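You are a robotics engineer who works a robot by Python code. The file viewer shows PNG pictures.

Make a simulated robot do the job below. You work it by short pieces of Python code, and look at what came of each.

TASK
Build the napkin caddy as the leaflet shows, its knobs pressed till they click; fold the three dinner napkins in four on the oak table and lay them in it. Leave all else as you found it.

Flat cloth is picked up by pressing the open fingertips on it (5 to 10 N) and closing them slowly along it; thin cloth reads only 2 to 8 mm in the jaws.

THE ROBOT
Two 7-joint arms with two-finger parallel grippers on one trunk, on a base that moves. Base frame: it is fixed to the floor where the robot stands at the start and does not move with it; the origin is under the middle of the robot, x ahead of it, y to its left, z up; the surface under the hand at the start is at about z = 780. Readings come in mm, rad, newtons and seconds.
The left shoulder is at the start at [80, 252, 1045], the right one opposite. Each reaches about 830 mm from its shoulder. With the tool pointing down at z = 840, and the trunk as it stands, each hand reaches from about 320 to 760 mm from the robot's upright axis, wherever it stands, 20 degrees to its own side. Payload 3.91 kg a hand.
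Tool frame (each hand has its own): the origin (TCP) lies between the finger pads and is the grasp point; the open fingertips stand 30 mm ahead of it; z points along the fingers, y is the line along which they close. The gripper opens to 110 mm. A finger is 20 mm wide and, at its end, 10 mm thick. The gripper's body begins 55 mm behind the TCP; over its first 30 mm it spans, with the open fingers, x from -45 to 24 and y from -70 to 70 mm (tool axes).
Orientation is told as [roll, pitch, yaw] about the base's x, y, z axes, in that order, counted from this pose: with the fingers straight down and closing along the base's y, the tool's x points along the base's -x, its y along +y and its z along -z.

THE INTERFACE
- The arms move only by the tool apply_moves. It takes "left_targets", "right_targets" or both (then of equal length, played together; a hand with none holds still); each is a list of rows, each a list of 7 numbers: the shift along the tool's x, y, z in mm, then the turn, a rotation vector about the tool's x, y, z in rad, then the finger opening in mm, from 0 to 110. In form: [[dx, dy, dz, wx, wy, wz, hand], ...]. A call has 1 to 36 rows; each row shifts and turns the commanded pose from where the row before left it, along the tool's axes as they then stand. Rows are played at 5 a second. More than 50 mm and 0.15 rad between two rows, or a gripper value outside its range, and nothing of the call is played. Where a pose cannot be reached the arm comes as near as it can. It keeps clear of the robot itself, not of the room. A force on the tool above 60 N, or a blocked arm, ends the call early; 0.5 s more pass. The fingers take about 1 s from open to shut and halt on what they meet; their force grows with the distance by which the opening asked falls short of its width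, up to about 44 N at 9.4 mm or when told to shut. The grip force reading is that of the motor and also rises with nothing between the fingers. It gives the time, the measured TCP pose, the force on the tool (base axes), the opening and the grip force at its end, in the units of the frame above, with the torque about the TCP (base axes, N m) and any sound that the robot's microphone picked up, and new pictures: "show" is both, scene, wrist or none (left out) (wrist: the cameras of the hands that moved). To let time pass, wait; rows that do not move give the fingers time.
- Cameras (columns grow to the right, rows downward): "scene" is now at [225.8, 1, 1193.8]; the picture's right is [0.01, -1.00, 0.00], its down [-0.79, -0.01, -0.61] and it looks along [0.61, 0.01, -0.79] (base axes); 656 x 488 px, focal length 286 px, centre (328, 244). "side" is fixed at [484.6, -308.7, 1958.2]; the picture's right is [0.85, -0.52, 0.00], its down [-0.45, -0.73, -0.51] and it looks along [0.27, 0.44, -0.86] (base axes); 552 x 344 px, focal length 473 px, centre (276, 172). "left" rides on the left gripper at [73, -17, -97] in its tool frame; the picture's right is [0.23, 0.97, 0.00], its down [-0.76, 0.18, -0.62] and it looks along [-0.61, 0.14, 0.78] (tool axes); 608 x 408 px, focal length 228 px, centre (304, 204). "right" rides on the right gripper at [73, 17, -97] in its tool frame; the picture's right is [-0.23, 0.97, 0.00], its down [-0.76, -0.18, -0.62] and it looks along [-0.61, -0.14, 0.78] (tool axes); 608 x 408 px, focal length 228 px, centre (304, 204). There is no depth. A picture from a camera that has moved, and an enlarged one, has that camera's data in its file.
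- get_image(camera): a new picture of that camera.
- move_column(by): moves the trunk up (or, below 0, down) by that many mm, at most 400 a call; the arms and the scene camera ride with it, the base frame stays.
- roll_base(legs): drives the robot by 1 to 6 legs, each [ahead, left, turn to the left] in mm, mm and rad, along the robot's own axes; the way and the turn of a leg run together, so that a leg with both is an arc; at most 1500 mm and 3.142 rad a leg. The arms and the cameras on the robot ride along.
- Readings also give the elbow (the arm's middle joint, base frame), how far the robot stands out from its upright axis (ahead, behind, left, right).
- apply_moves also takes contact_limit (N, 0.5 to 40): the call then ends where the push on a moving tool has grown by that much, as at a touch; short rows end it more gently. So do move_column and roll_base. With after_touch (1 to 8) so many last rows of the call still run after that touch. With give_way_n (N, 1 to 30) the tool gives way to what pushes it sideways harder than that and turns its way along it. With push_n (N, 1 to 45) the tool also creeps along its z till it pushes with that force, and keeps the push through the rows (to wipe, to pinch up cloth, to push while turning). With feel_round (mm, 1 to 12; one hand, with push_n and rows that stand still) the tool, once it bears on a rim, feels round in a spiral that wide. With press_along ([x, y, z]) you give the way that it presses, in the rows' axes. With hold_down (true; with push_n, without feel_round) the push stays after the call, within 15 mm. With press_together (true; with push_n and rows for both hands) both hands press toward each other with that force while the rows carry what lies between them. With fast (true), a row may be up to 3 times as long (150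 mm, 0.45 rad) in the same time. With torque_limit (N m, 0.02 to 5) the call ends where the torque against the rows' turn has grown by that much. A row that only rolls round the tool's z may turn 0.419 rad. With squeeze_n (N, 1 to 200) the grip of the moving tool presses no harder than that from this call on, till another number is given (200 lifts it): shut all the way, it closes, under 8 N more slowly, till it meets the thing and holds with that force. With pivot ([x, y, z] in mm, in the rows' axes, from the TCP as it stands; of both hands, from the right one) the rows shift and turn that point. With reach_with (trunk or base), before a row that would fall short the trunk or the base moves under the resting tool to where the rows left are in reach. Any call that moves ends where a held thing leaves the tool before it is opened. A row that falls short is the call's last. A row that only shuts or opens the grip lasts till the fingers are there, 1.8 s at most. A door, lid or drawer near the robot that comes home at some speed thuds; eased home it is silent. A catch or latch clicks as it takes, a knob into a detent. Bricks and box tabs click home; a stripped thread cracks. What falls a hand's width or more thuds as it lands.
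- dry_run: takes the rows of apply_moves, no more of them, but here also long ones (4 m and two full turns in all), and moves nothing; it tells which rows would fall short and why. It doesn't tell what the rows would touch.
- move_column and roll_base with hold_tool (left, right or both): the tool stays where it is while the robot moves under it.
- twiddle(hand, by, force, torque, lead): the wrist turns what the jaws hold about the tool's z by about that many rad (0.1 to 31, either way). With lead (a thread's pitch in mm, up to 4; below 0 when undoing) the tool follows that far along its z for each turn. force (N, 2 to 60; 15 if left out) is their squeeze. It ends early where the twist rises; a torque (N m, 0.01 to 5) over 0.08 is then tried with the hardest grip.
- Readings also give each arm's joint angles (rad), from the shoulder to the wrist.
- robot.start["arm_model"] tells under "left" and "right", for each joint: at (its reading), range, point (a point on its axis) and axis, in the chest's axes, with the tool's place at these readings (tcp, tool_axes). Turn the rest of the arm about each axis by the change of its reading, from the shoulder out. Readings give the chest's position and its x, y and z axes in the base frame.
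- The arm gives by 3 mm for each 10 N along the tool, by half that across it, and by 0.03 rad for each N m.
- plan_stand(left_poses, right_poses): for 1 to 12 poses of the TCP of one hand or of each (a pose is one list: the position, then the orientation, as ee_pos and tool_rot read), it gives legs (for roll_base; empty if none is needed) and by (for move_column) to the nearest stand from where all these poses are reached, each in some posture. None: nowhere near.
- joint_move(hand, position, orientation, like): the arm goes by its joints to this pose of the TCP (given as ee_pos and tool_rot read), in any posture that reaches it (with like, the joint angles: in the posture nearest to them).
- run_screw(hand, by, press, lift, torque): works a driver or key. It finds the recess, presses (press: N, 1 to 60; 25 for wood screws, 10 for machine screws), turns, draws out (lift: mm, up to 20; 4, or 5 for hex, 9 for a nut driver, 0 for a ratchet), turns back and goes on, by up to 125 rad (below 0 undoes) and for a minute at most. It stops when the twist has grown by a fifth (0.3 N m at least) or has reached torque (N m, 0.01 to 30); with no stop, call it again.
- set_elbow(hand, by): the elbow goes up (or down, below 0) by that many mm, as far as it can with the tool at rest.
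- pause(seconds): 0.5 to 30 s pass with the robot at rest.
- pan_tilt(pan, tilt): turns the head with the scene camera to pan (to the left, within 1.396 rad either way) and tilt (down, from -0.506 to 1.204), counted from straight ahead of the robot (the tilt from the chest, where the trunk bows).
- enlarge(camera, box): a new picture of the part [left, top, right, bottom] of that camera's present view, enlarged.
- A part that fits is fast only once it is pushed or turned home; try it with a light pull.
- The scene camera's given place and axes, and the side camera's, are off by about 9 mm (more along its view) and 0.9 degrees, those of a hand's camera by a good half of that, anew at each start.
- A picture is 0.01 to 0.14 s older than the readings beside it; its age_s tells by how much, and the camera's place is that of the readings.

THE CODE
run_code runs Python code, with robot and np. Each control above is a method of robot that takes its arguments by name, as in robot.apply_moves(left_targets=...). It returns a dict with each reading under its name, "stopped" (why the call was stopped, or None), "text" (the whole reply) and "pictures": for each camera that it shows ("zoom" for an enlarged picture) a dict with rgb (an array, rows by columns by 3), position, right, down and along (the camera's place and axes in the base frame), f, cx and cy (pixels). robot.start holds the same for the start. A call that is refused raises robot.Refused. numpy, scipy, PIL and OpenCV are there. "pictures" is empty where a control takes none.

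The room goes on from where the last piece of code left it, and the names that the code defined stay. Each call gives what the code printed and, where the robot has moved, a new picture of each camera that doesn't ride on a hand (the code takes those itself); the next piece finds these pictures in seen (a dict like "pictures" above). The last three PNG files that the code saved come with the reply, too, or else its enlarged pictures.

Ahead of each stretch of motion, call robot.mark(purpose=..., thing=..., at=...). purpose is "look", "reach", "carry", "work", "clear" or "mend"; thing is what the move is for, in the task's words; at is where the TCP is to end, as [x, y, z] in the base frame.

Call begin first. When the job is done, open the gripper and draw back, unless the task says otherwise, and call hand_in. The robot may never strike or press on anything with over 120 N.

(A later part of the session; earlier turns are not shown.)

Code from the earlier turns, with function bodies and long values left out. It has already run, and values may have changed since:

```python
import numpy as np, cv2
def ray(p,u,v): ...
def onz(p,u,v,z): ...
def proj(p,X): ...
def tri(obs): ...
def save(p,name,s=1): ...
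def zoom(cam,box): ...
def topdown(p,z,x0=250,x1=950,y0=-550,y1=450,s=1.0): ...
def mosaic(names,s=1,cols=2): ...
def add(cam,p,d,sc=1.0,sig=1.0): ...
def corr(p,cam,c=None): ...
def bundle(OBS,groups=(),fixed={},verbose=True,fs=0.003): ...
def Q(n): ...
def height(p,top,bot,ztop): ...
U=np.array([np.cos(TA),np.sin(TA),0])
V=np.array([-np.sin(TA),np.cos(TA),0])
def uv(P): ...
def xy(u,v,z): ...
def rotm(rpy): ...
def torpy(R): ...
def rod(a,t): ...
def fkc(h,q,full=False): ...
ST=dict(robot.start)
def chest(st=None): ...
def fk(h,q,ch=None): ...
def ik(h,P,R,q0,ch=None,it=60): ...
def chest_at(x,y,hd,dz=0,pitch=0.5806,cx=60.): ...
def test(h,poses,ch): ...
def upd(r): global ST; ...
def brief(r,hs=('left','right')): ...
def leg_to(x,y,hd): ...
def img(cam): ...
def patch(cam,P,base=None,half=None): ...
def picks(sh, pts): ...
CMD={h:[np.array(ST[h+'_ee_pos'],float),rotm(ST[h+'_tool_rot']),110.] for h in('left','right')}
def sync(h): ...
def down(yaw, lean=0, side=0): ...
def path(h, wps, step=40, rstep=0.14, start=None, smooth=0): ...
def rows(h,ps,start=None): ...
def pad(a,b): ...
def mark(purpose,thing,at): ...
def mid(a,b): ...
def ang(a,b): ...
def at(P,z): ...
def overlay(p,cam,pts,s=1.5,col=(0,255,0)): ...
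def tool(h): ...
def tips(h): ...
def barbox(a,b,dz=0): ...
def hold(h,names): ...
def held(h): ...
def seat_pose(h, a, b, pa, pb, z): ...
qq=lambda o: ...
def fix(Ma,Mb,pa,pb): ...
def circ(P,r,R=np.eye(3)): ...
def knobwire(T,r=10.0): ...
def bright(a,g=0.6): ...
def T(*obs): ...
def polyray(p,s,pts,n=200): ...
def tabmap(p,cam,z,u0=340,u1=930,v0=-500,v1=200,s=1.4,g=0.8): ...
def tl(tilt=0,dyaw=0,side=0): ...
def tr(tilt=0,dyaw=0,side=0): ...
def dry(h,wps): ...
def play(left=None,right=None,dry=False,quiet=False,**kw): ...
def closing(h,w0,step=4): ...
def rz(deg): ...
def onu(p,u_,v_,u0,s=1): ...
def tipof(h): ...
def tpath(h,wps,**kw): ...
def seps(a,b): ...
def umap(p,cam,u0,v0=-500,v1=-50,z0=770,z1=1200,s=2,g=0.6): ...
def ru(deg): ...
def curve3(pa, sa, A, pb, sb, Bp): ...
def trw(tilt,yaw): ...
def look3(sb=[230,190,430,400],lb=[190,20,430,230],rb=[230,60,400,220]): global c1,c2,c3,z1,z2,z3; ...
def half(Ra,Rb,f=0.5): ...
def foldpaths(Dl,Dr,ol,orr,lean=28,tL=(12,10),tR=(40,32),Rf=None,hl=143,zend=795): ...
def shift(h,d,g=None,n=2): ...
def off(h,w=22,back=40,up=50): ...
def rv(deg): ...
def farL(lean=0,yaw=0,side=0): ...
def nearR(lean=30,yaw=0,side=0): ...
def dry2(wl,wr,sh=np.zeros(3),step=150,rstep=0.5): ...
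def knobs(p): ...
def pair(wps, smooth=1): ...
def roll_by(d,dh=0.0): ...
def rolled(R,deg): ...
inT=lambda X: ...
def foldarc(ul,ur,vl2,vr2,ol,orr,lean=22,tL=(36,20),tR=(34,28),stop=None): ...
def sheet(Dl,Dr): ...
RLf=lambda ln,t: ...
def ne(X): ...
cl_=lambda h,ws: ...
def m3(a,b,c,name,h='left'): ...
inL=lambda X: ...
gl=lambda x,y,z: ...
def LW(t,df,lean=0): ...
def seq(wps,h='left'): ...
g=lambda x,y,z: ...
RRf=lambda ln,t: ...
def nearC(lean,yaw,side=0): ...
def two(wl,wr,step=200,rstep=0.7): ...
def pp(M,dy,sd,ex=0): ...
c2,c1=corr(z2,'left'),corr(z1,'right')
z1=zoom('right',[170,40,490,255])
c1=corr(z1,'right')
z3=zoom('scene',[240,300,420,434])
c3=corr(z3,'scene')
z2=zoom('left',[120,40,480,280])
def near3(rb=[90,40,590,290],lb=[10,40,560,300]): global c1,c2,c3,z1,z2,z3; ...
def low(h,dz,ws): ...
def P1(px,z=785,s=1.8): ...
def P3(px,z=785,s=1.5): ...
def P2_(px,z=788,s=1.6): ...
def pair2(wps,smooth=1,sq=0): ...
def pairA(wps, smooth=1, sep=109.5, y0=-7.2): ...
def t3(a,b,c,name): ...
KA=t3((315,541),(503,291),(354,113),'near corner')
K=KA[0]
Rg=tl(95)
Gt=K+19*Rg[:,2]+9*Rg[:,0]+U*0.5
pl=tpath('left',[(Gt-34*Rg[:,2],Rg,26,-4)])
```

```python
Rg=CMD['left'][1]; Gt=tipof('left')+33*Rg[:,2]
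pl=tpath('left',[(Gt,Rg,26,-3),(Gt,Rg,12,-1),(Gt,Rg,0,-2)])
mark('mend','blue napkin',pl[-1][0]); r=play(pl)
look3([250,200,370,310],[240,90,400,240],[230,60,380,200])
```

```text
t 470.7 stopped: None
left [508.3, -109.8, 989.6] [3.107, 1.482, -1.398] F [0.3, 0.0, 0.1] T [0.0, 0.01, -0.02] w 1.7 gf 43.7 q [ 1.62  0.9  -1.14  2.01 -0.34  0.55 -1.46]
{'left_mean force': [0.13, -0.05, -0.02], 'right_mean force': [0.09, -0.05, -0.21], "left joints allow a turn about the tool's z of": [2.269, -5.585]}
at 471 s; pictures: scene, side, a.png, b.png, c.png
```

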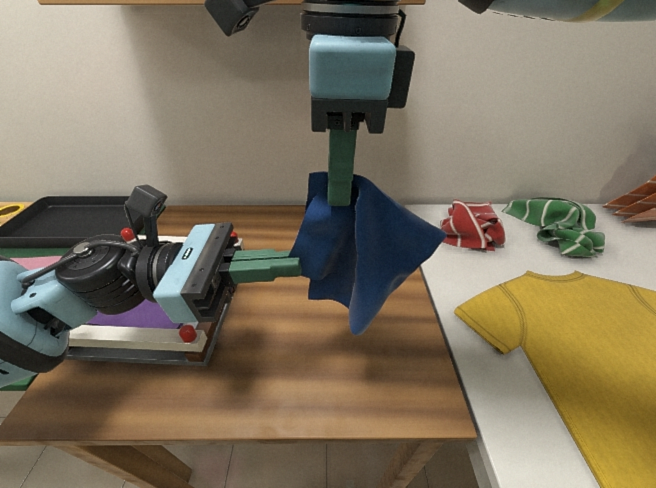

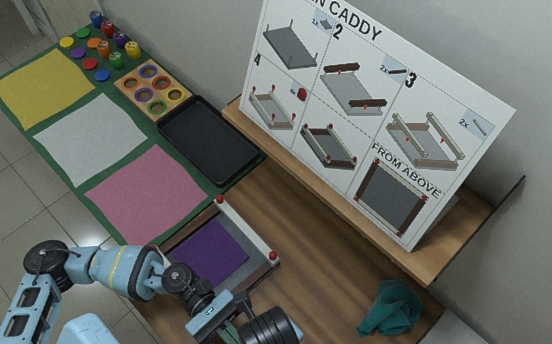

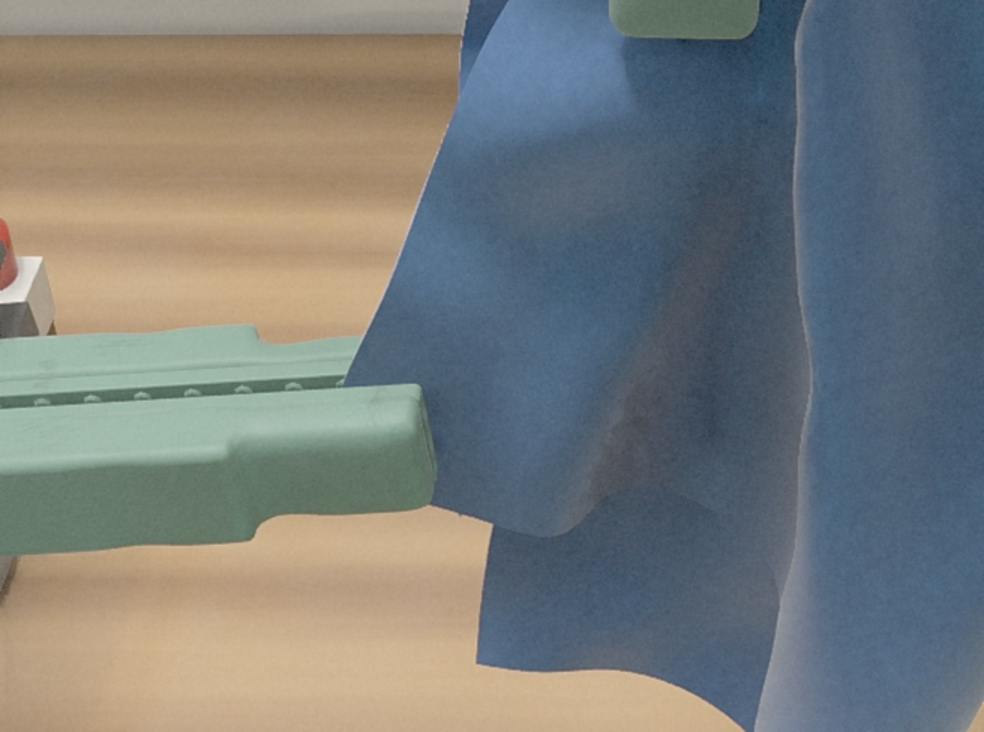

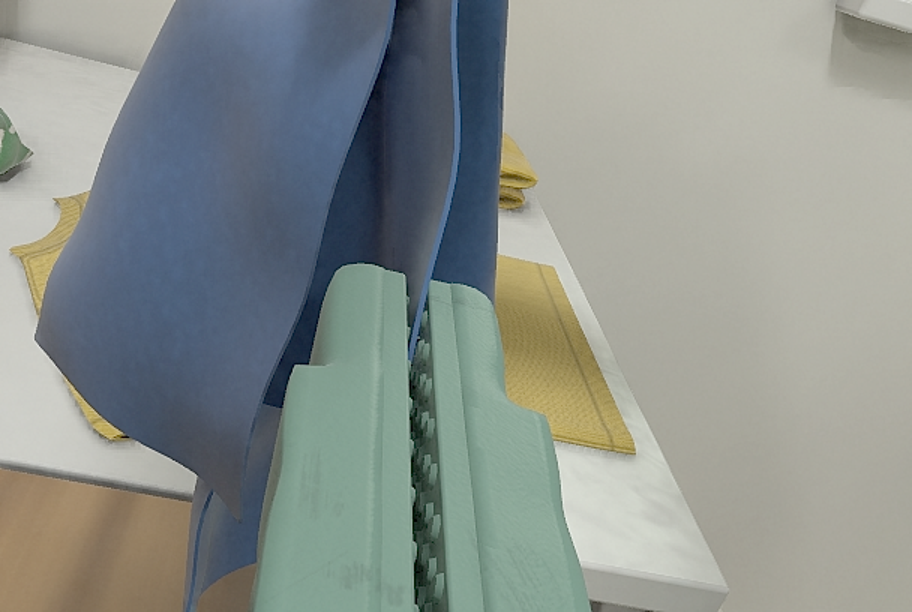

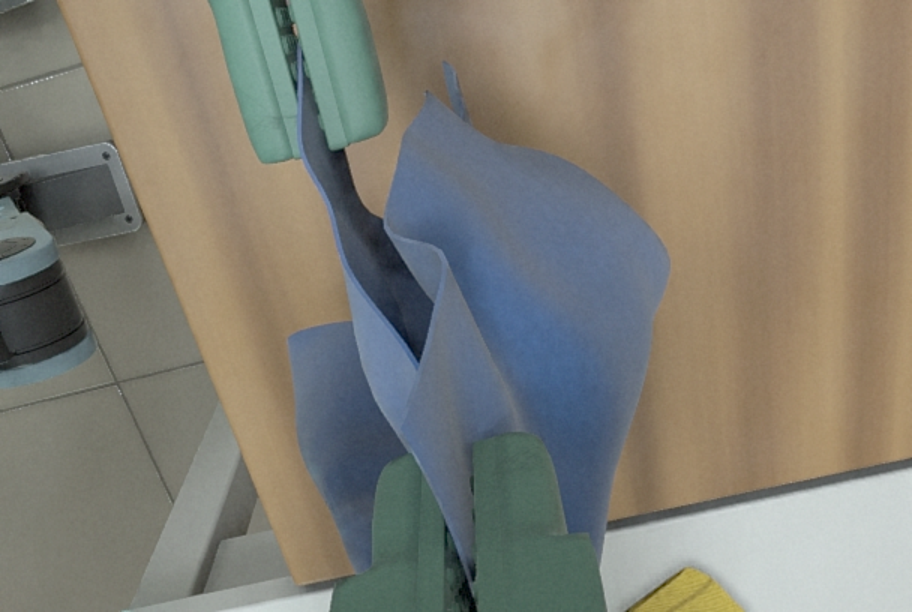

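```python
tl_,tq=tipof('left'),tipof('right'); RL_,RQ=CMD['left'][1],CMD['right'][1]
RLh=tl(6); RQw=tr(95)
wl=[(tl_,None,0,-2),(tl_+[0,0,12],half(RL_,RLh,0.1),0,-3),(xy(485,-240,1110),half(RL_,RLh,0.55),0,-7),(xy(490,-245,1205),RLh,0,-7)]
wr=[(tq,None,24,-2),(tq+[0,0,6]-V*75,half(RQ,RQw,0.1),30,-3),(xy(490,-430,1010),half(RQ,RQw,0.55),36,-7),(xy(490,-420,935),RQw,36,-7)]
pl=tpath('left',wl,smooth=1,rstep=0.145); pr=tpath('right',wr,smooth=1,rstep=0.145); print(len(pl),len(pr))
r=play(pl,pr,dry=True)
if 'every row' in r['text']:
    mark('mend','blue napkin',pl[-1][0])
    r=play(pl,pr)
    r=upd(robot.pause(seconds=4))
    look3([220,40,460,400],[150,20,470,260],[120,0,500,300])
```

```text
19 19
19 rows every row is in reach
t 475.5 stopped: None
left [530.6, -134.4, 1235.8] [0.003, 0.098, 1.782] F [0.3, -0.1, -0.3] T [0.02, 0.04, -0.01] w 1.7 gf 44.2 q [ 2.87  0.13 -1.5   1.01 -0.94  1.97 -0.5 ]
right [574.8, -336.4, 932.5] [-3.098, 1.48, 1.828] F [0.0, 0.1, 0.1] T [-0.01, 0.0, 0.02] w 36.4 gf 0.2 q [ 1.4   1.08 -1.01  1.84 -0.21  0.91 -1.68]
{"left joints allow a turn about the tool's z of": [2.443, -3.491], "right joints allow a turn about the tool's z of": [5.411, -2.094]}
at 480 s; pictures: scene, side, a.png, b.png, c.png
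```

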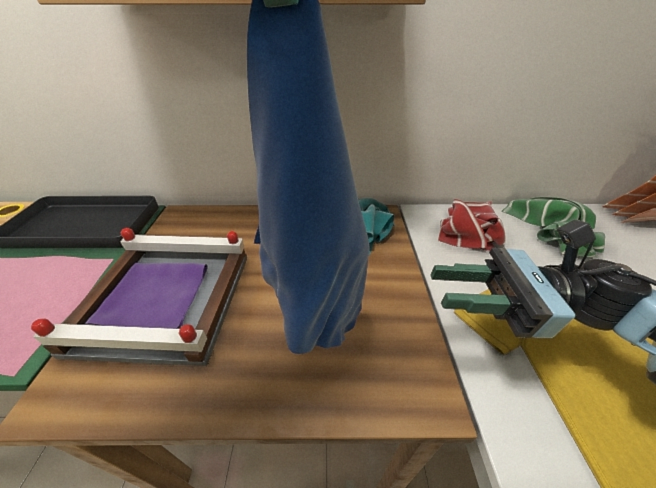

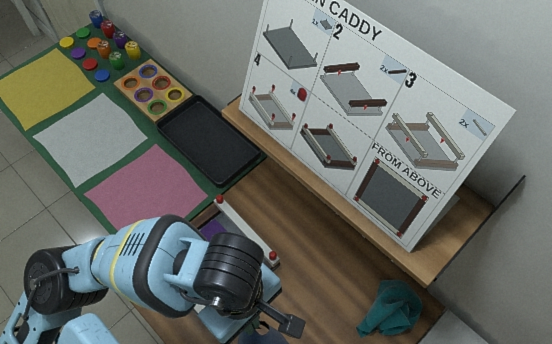

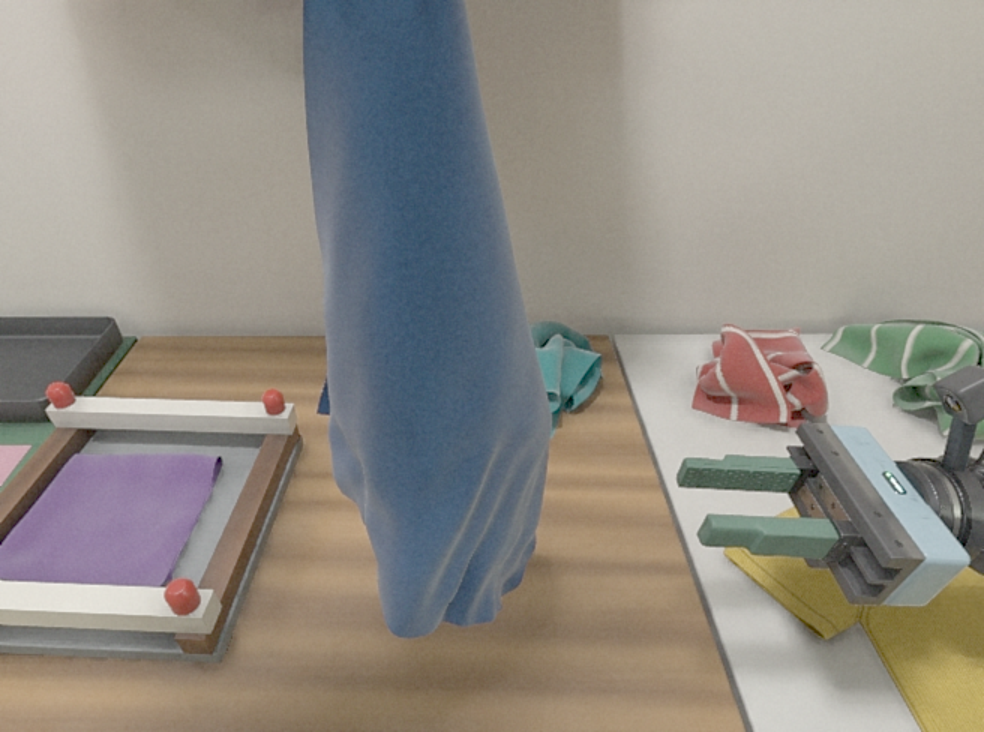

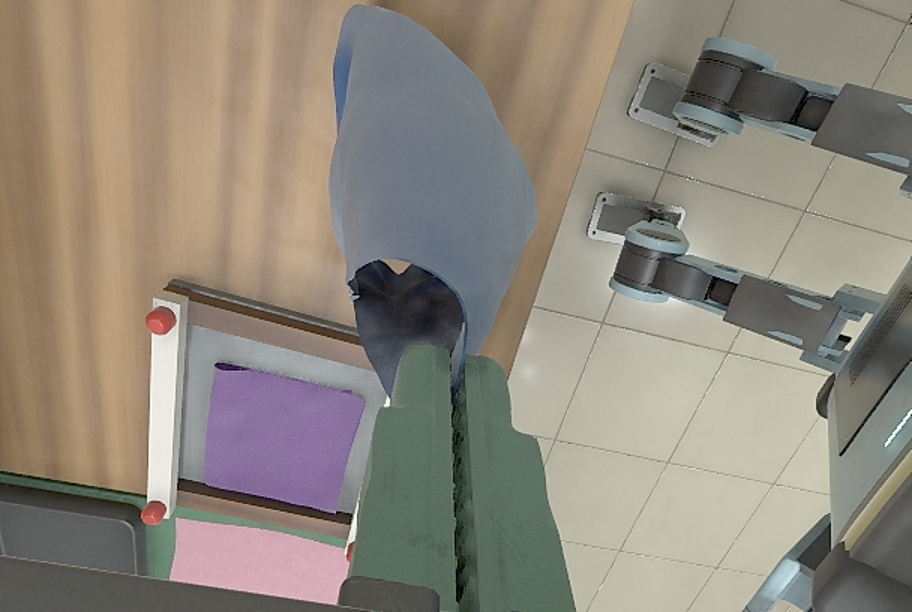

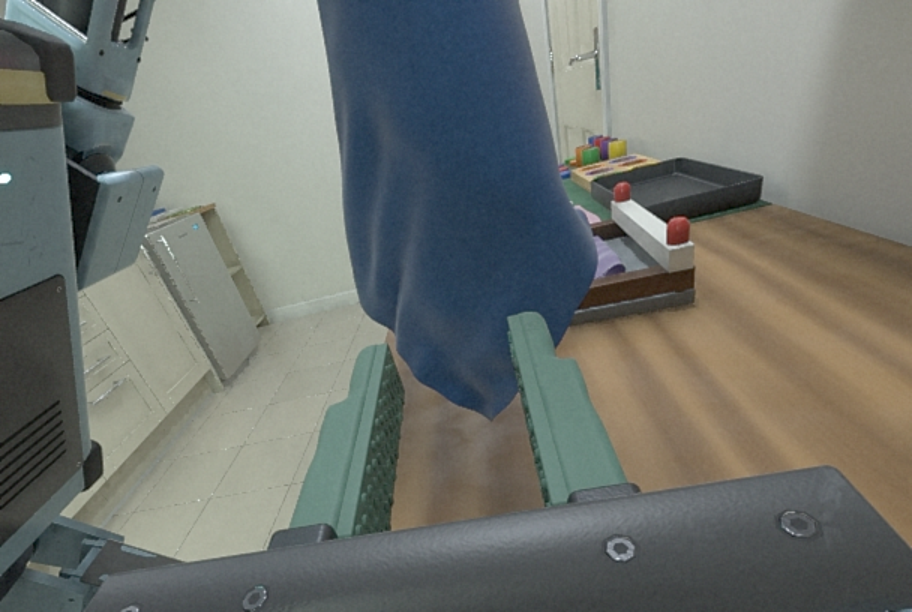

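```python
print(ST['t'],uv(tipof('left')),uv(tipof('right')))
zb=zoom('left',[240,130,350,230]); save(bright(zb,0.45),'a.png',1.5)
zs=zoom('side',[220,290,320,344]); save(bright(zs,0.5),'b.png',1.5)
zc=zoom('scene',[235,195,315,295]); save(bright(zc,0.5),'c.png',1.5)
```

```text
479.7 [ 490. -245. 1205.] [ 490. -420.  935.]
at 480 s; pictures: a.png, b.png, c.png
```

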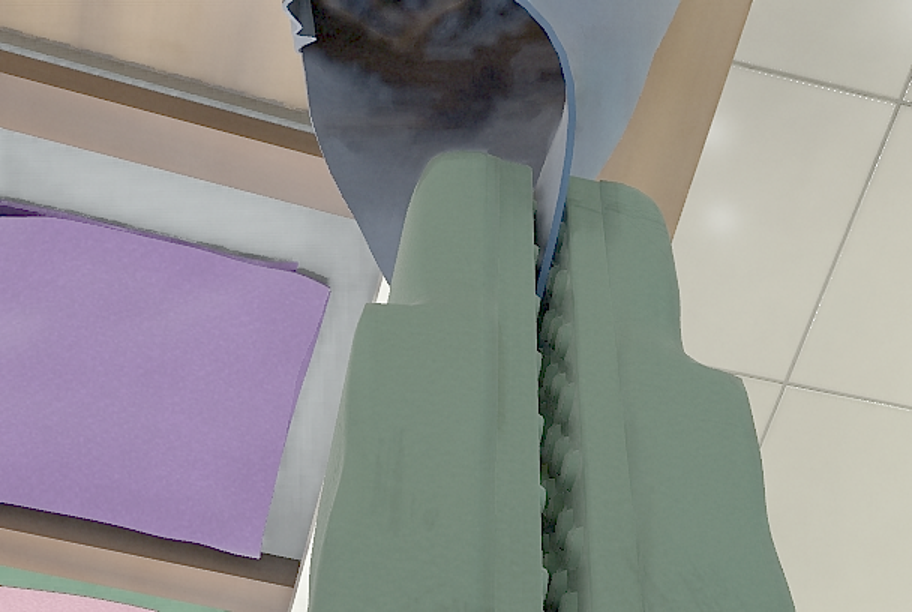

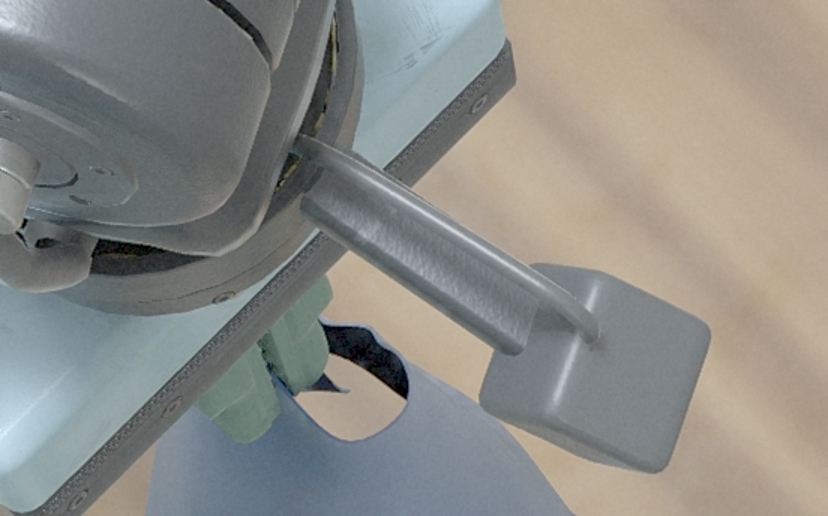

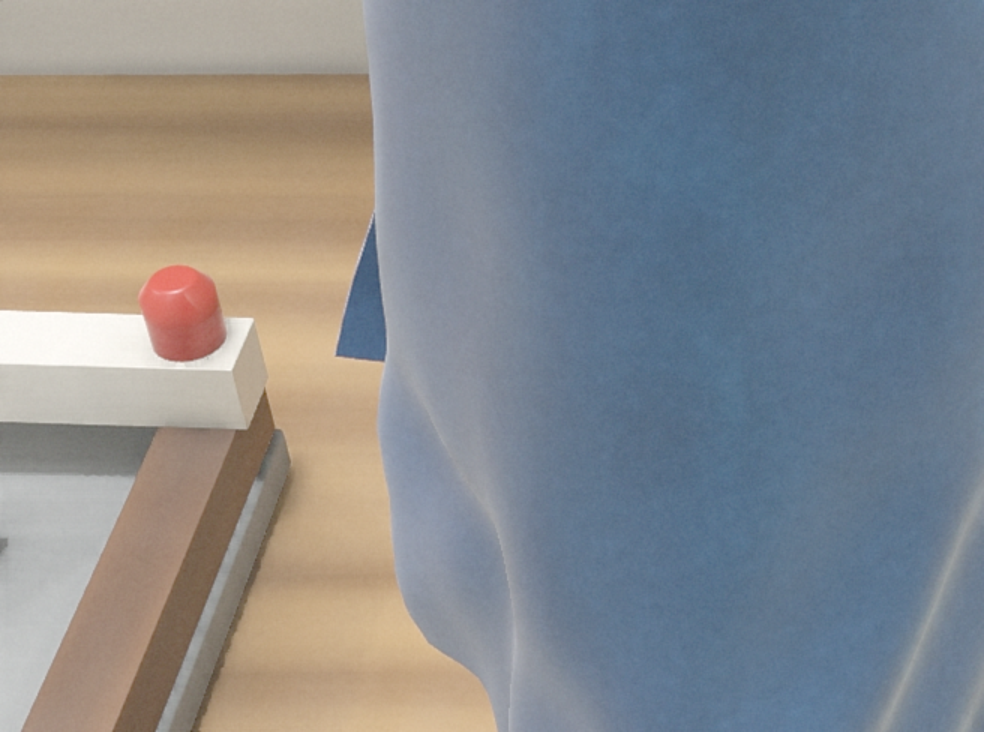

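```python
cb=corr(zb,'left'); cc=corr(zc,'scene'); cs=corr(zs,'side')
for p in ((300,52),(296,37),(285,5),(315,40)):
    X,e=tri([(cb,p[0]/1.5,p[1]/1.5),(cc,337/1.5,356/1.5)]); print(p,uv(X).round(1),np.round(e,1))
o,d=ray(cc,337/1.5,356/1.5)
for u_ in (500,520,540,560): 
    X=o+d*(u_-o@U)/(d@U); print(u_,uv(X).round(0),np.linalg.norm(X-tipof('left')).round(0),(proj(cb,X)*1.5).round(0))
zb2=zoom('left',[250,100,320,160]); save(bright(zb2,0.45),'a.png',1.5)
RL_=CMD['left'][1]
for th in (-110,-125,-135,-150):
    print(th,seq([(tipof('left'),rz(th/2)@RL_),(tipof('left'),rz(th)@RL_)]))
```

```text
(300, 52) [ 527.3 -182.9  971.8] [2.8 2.8]
(296, 37) [ 528.9 -184.2  970.1] [4.6 4.6]
(285, 5) [ 532.8 -186.6  966.2] [8.4 8.4]
(315, 40) [ 523.8 -185.9  974.5] [4.6 4.6]
500 [ 500. -190.  996.] 217.0 [403.  93.]
520 [ 520. -183.  979.] 237.0 [324.  79.]
540 [ 540. -176.  962.] 258.0 [251.  66.]
560 [ 560. -169.  945.] 280.0 [184.  55.]
-110 (4, 'left hand would fall short: row 3, 4 (row 3: joint 1, 6 at its end (1 is at the shoulder); short by 2.0 mm and 0.07 rad; the last pose is in reach with the trunk moved by 50.0 mm; with reach_with the robot looks for a place from which the rows are in reach)')
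-125 (4, 'left hand would fall short: row 3, 4 (row 3: joint 1, 6 at its end (1 is at the shoulder); short by 3.0 mm and 0.279 rad; the last pose is in reach with the trunk moved by 50.0 mm; with reach_with the robot looks for a place from which the rows are in reach)')
-135 (4, 'left hand would fall short: row 3, 4 (row 3: joint 1, 6 at its end (1 is at the shoulder); short by 3.0 mm and 0.401 rad; the last pose is in reach with the trunk moved by 50.0 mm; with reach_with the robot looks for a place from which the rows are in reach)')
-150 (6, 'left hand would fall short: row 4, 5, 6 (row 4: joint 1, 6 at its end (1 is at the shoulder); short by 3.0 mm and 0.401 rad; the last pose is in reach with the trunk moved by 50.0 mm; with reach_with the robot looks for a place from which the rows are in reach')
at 480 s; pictures: scene, side, a.png
```

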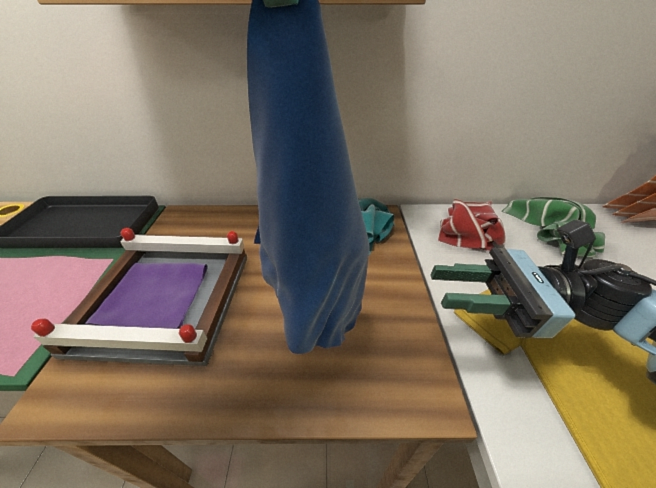

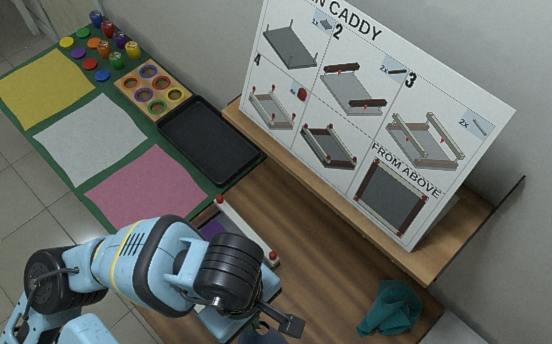

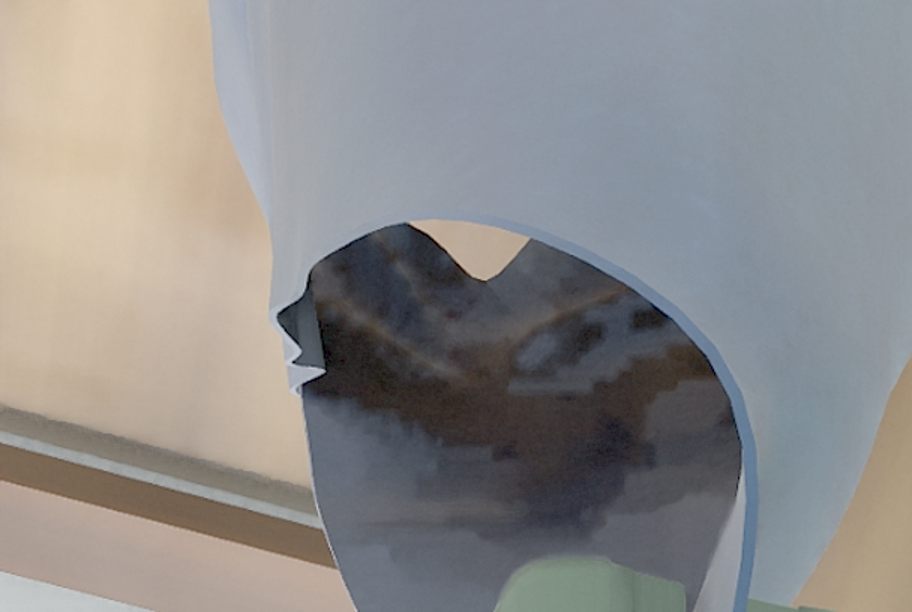

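```python
RL_=CMD['left'][1]; RQ=CMD['right'][1]
for uu,vv,zz_ in ((490,-245,1190),(440,-255,1190),(410,-260,1185)):
  for th in (140,150,160):
    T_=xy(uu,vv,zz_)
    print(uu,th,seq([((tipof('left')+T_)/2,rolled(RL_,th/2)),(T_,rolled(RL_,th))])[1][:110])
for uu in (490,440,410):
  for yy in (20,30,40,50):
    print(uu,yy,seq([(xy(uu+30,-390,950),trw(95,yy/2)),(xy(uu,-320,960),trw(95,yy))],'right')[1][:130])
```

```text
490 140 every row is in reach
490 150 every row is in reach
490 160 left hand would fall short: row 6 (row 6: joint 6, 7 at its end (1 is at the shoulder); short by 1.0 mm and 0.
440 140 every row is in reach
440 150 every row is in reach
440 160 every row is in reach
410 140 left hand would fall short: row 5, 6 (row 5: the arm would meet the robot's body; short by 7.0 mm and 0.192 ra
410 150 left hand would fall short: row 5 (row 5: the arm would meet the robot's body; short by 4.0 mm and 0.122 rad; 
410 160 every row is in reach
490 20 every row is in reach
490 30 every row is in reach
490 40 every row is in reach
490 50 every row is in reach
440 20 every row is in reach
440 30 every row is in reach
440 40 every row is in reach
440 50 every row is in reach
410 20 every row is in reach
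410 30 every row is in reach
410 40 every row is in reach
410 50 every row is in reach
at 480 s; pictures: scene, side
```

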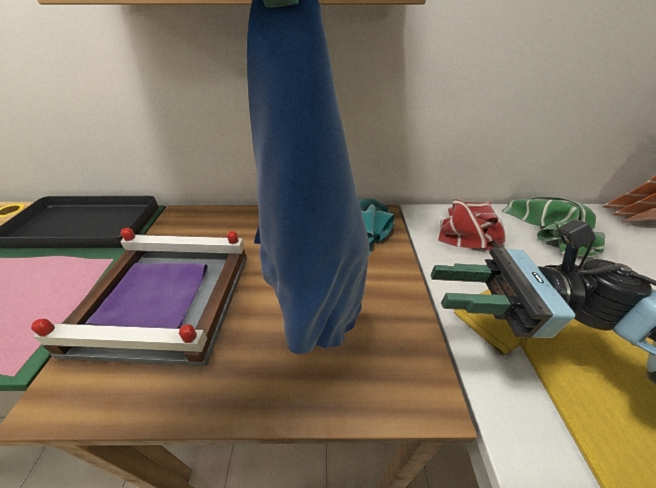

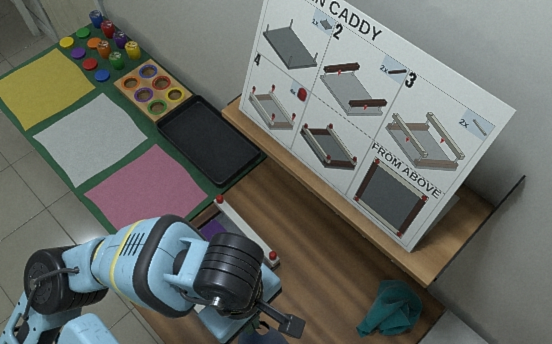

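```python
T_=xy(455,-250,1195)
pl=tpath('left',[(T_,rolled(RL_,150),0,-19)],rstep=0.145)
pr=tpath('right',[(xy(490,-410,955),trw(95,22),36,-10)])
r=play(pl,pr,dry=True)
if 'every row' in r['text']:
    mark('mend','blue napkin',pl[-1][0])
    r=play(pl,pr)
    r=upd(robot.pause(seconds=3))
    look3([250,150,450,380],[180,40,440,240],[180,20,420,240])
```

```text
19 rows every row is in reach
t 484.0 stopped: None
left [497.4, -146.4, 1225.0] [-0.051, -0.085, -0.834] F [0.4, -0.3, -0.7] T [0.01, 0.06, 0.03] w 1.7 gf 44.6 q [ 2.76  0.18 -1.27  1.22 -1.04  2.02 -2.9 ]
right [581.8, -321.3, 952.4] [-3.119, 1.476, 2.189] F [0.1, -0.2, 0.0] T [-0.01, -0.01, -0.01] w 36.4 gf 0.0 q [ 1.61  0.86 -1.1   1.54 -0.26  1.36 -1.56]
{"left joints allow a turn about the tool's z of": [0.0, -5.934], "right joints allow a turn about the tool's z of": [5.236, -2.094]}
at 487 s; pictures: scene, side, a.png, b.png, c.png
```

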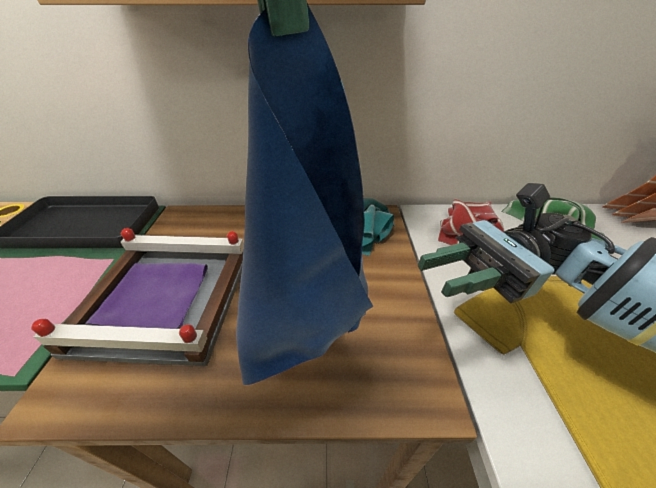

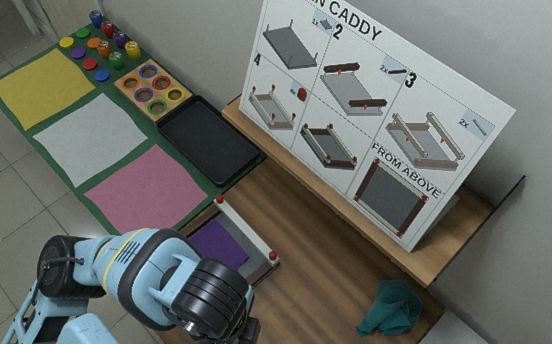

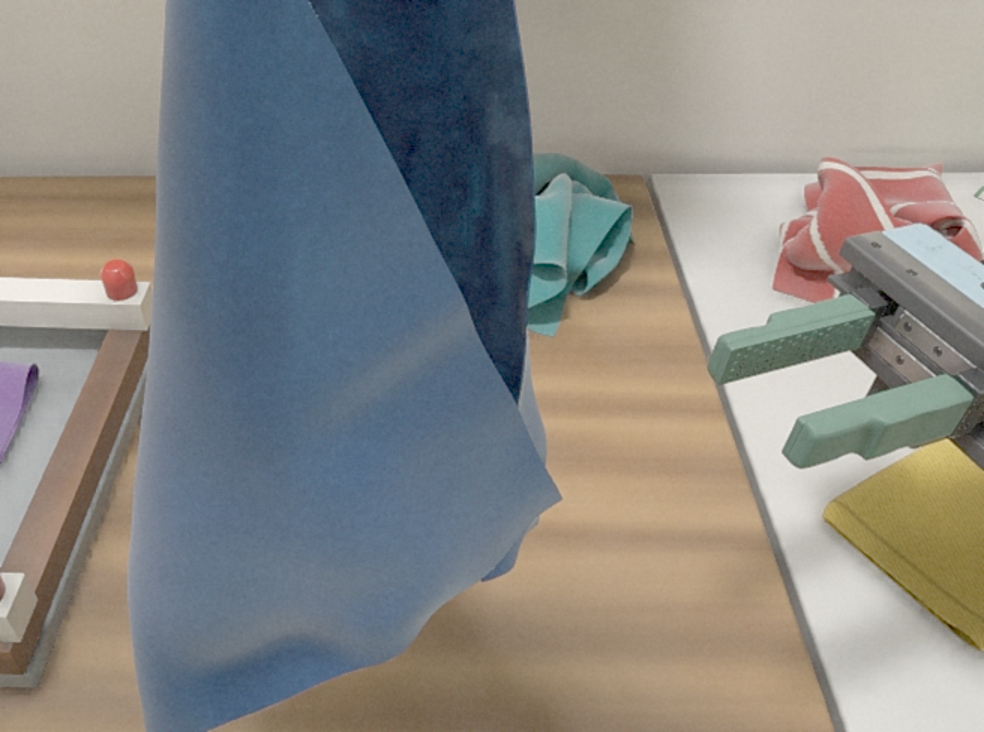

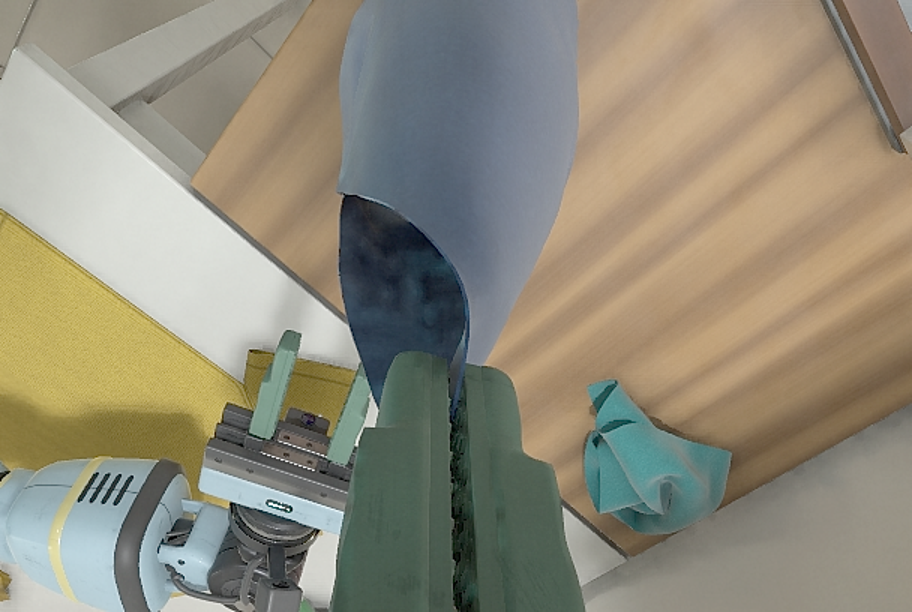

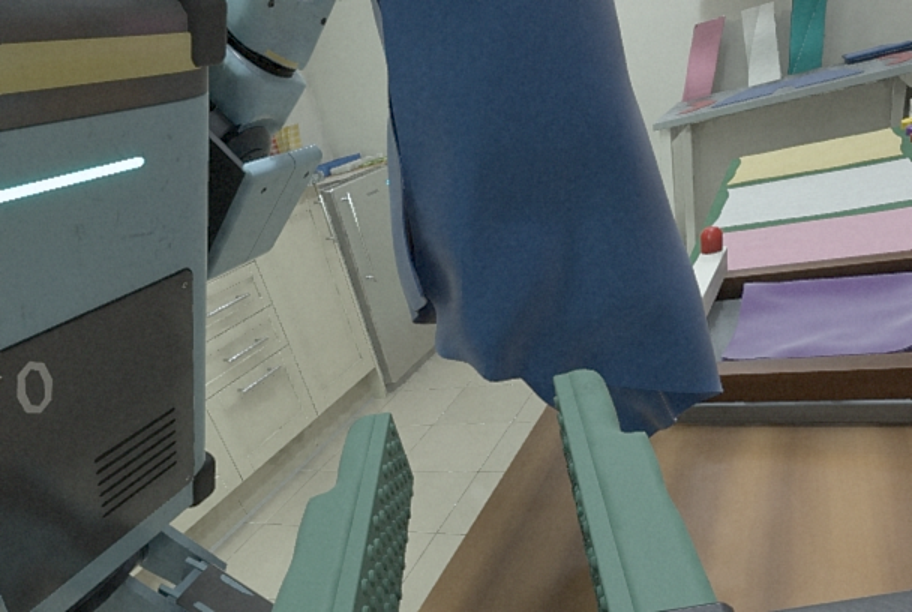

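```python
look3([330,255,400,340],[250,90,320,160],[265,70,335,150])
print(z1['rgb'].shape,z2['rgb'].shape,z3['rgb'].shape)
```

```text
(408, 608, 3) (408, 608, 3) (488, 656, 3)
at 487 s; pictures: a.png, b.png, c.png
```

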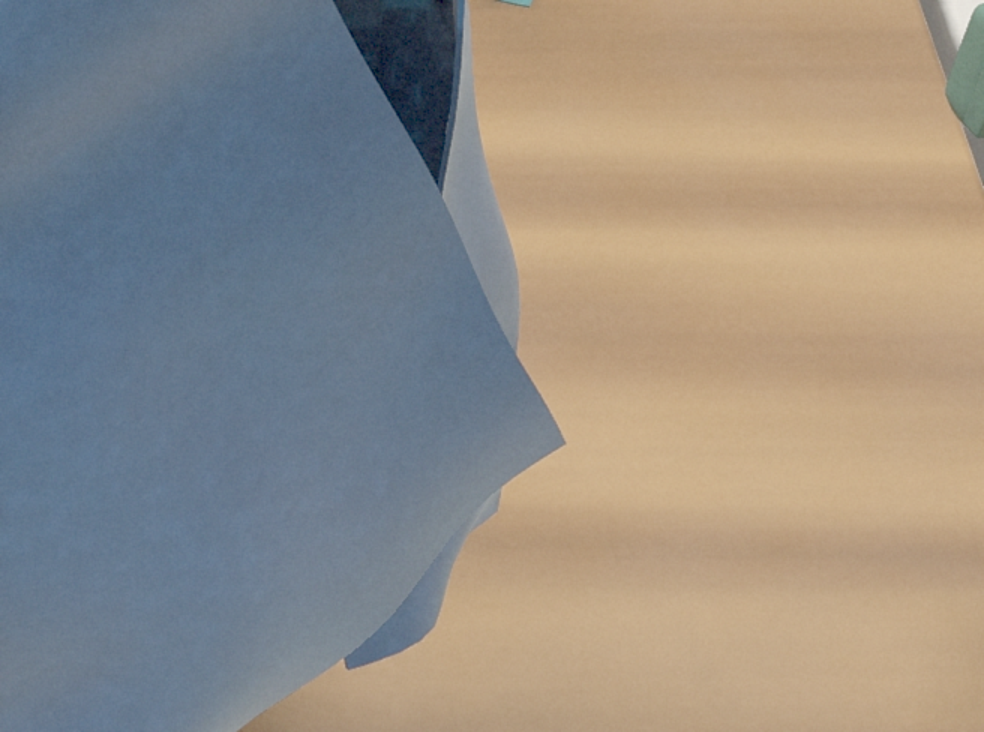

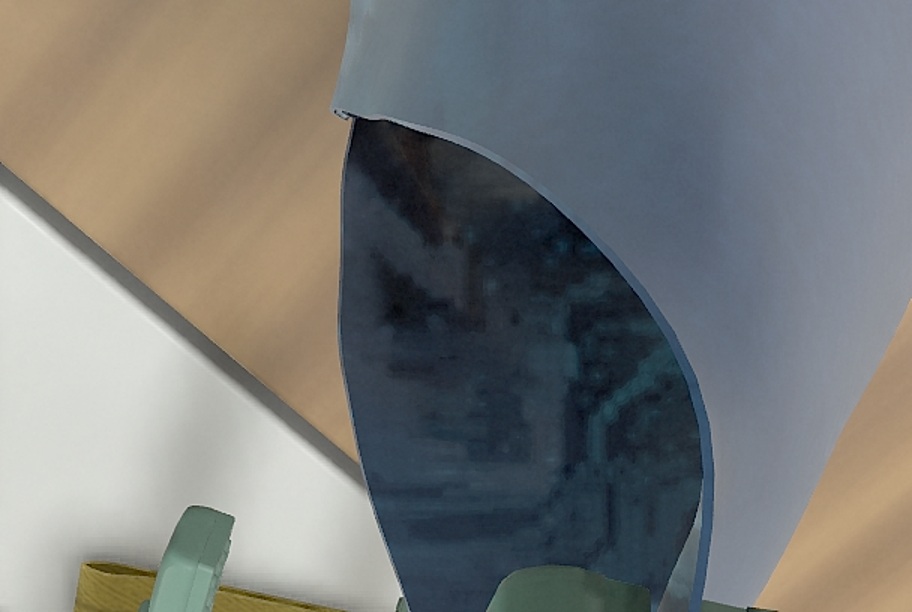

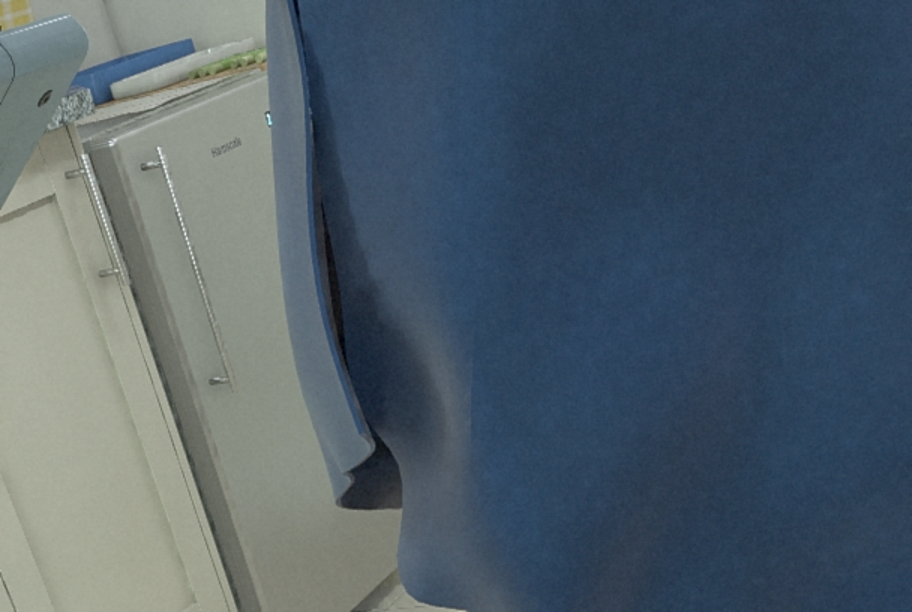

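```python
KA=t3((566,443),(340,113),(372,437),'corner')
print('top edge'); E1=curve3(c3,1.5,[(545,405),(517,352),(480,280),(442,190),(390,95)],c1,1.5,[(372,437),(352,390),(335,330),(320,260),(312,190),(310,120),(300,50),(292,0)])
print('bottom edge'); E2=curve3(c3,1.5,[(535,462),(500,487),(460,535),(420,585),(345,658)],c1,1.5,[(372,437),(374,450),(360,462),(347,473),(353,480),(336,503),(345,509),(400,509)])
print('inner flap silhouette'); 
for p in ((500,200),(519,290),(517,345),(498,505)):
    o,d=ray(c3,p[0]/1.5,p[1]/1.5); print(p,[uv(o+d*(u_-o@U)/(d@U)).round(0).tolist() for u_ in (460,480,500)])
print(uv(tipof('right')),uv(c1['position']))
```

```text
corner sl[ 436.5 -322.6  963.1]e0.2 sr[ 440.2 -323.1  959.7]e1.0 lr[ 438.5 -322.5  960. ]e2.1
top edge
(545, 405) [ 438. -320.  969.] 0.0
(517, 352) [ 436. -315.  981.] 0.0
(480, 280) [ 436. -310.  994.] 0.0
(442, 190) [ 436. -304. 1010.] 0.0
(390, 95) [ 439. -301. 1014.] 5.8
bottom edge
(535, 462) [ 438. -320.  957.] 0.0
(500, 487) [ 435. -315.  956.] 0.0
(460, 535) [ 435. -311.  947.] 0.0
(420, 585) [ 429. -305.  945.] 0.0
(345, 658) [ 420. -296.  942.] 0.0
inner flap silhouette
(500, 200) [[460.0, -315.0, 981.0], [480.0, -319.0, 960.0], [500.0, -323.0, 938.0]]
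(519, 290) [[460.0, -319.0, 964.0], [480.0, -324.0, 941.0], [500.0, -328.0, 917.0]]
(517, 345) [[460.0, -320.0, 953.0], [480.0, -325.0, 929.0], [500.0, -329.0, 904.0]]
(498, 505) [[460.0, -321.0, 918.0], [480.0, -325.0, 890.0], [500.0, -330.0, 862.0]]
[ 490. -410.  955.] [ 559.601 -528.559 1016.613]
at 487 s; pictures: none, as the robot has not moved
```

```python
K=(KA[0]+KA[1]+KA[2])/3; Rg=trw(92,4); Gt=K+17*Rg[:,2]+8*Rg[:,0]-U*3
pr=tpath('right',[(Gt-36*Rg[:,2],Rg,24,-5)])
r=play(None,pr,dry=True)
if 'every row' in r['text']:
    mark('mend','blue napkin',pr[-1][0]); r=play(None,pr)
    look3([345,265,435,340],[240,90,320,170],[255,110,365,220])
```

```text
5 rows every row is in reach
t 488.8 stopped: None
right [507.1, -270.1, 967.7] [3.084, 1.536, 1.798] F [-0.3, -0.2, -0.3] T [0.04, 0.01, -0.05] w 24.5 gf 0.0 q [ 1.52  1.03 -1.09  2.09 -0.36  0.67 -1.48]
{"right joints allow a turn about the tool's z of": [5.411, -2.269]}
at 489 s; pictures: scene, side, a.png, b.png, c.png
```

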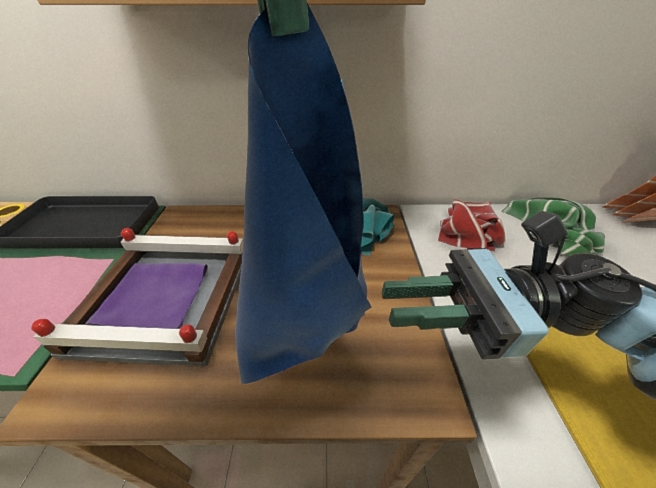

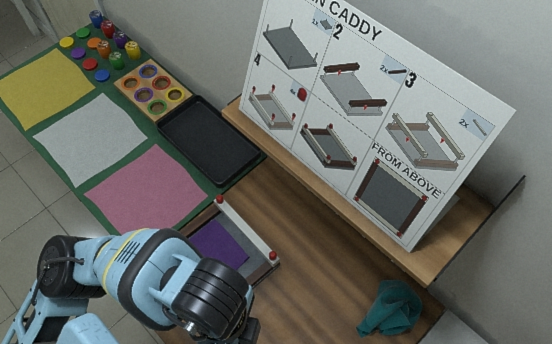

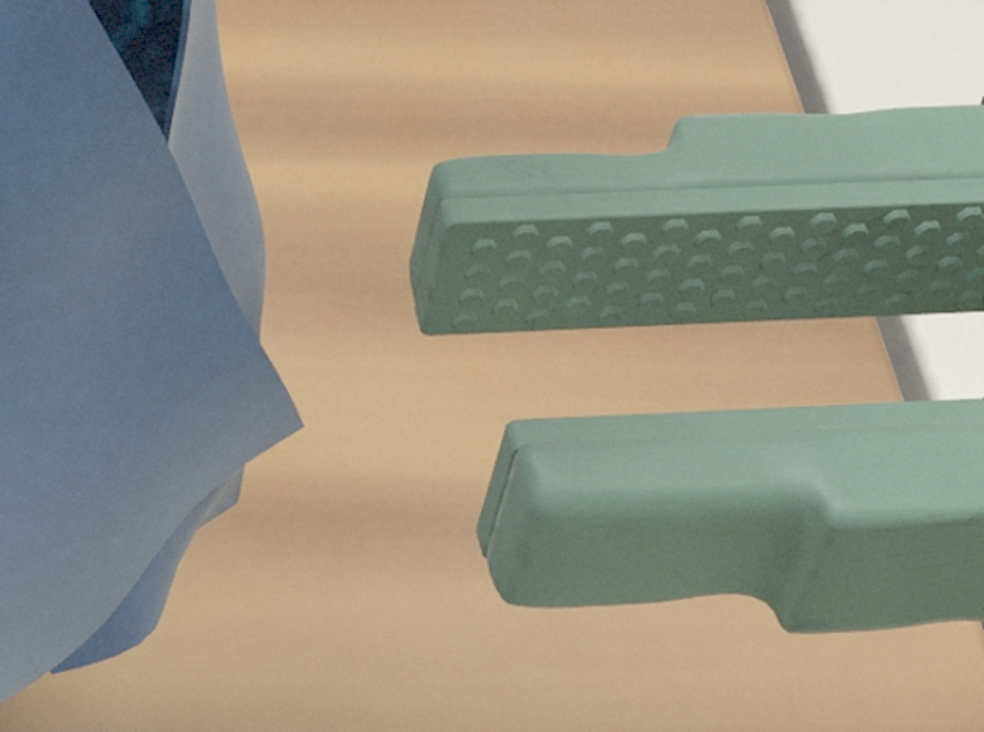

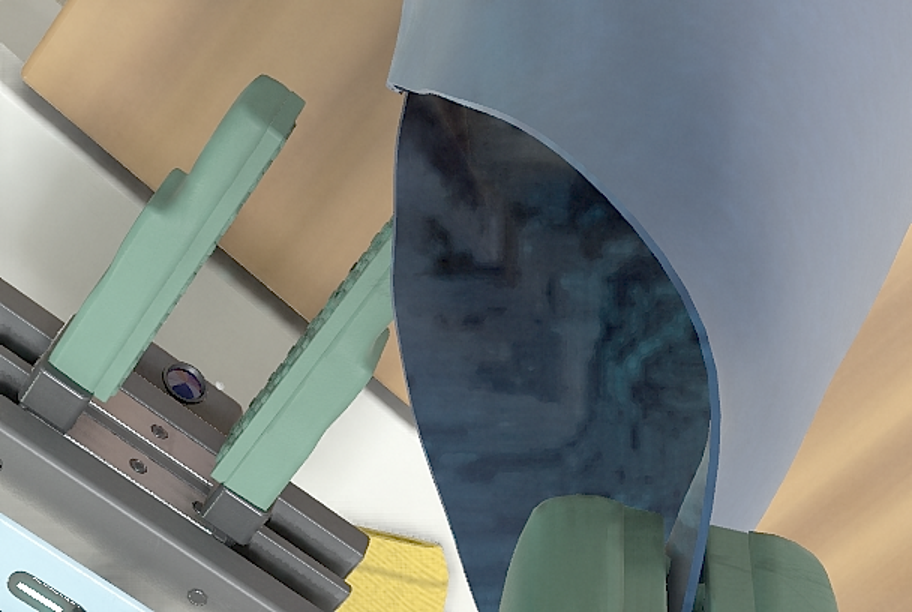

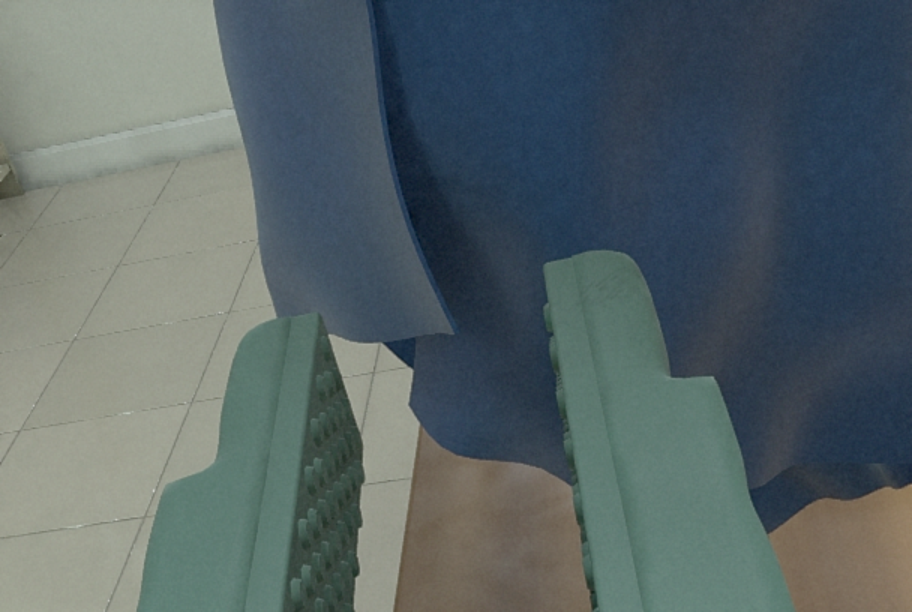

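```python
m3((303,427),(395,90),(455,333),'corner','right')
m3((442,200),None,(544,265),'far finger top inner','right')
m3((510,421),(305,100),(320,313),'near finger top inner','right')
m3((478,532),None,(362,440),'near finger bottom inner','right')
P_,R_=tool('right'); f_=lambda X:(R_.T@(X-P_)-[0,0,30]).round(1)
E1=curve3(c3,1.5,[(280,383),(258,340),(215,250),(168,145)],c1,1.5,[(455,333),(430,275),(405,215),(390,150),(380,70),(373,0)]); print([f_(x).tolist() for x in E1])
E2=curve3(c3,1.5,[(275,445),(243,466),(200,520)],c1,1.5,[(455,333),(420,336),(380,343),(330,335),(285,322),(270,290)]); print([f_(x).tolist() for x in E2])
```

```text
corner sl[-8.2  0.4 20. ]e0.9 sr[-13.1   4.2  19.7]e0.6 lr[-11.7   2.8  17.8]e2.1
far finger top inner sr[ 4.2 19.3  2.8]e1.0
near finger top inner sl[  4.7 -11.6   7.2]e4.1 sr[ 3.5 -8.7  2.5]e0.2 lr[ -0.2 -11.1   9.6]e1.0
near finger bottom inner sr[-15.7  -8.8   2.6]e0.4
(280, 383) [ 438. -317.  965.] 0.0
(258, 340) [ 436. -314.  975.] 0.0
(215, 250) [ 436. -308.  989.] 0.0
(168, 145) [ 439. -304.  999.] 2.4
[[-4.1, 2.8, 23.5], [5.2, 1.4, 27.3], [19.2, 2.2, 33.4], [28.7, 5.0, 38.1]]
(275, 445) [ 437. -317.  955.] 0.0
(243, 466) [ 436. -314.  954.] 0.0
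(200, 520) [ 430. -309.  951.] 0.0
[[-14.1, 2.1, 22.9], [-16.1, 0.9, 26.5], [-18.7, -4.1, 31.8]]
at 489 s; pictures: none, as the robot has not moved
```

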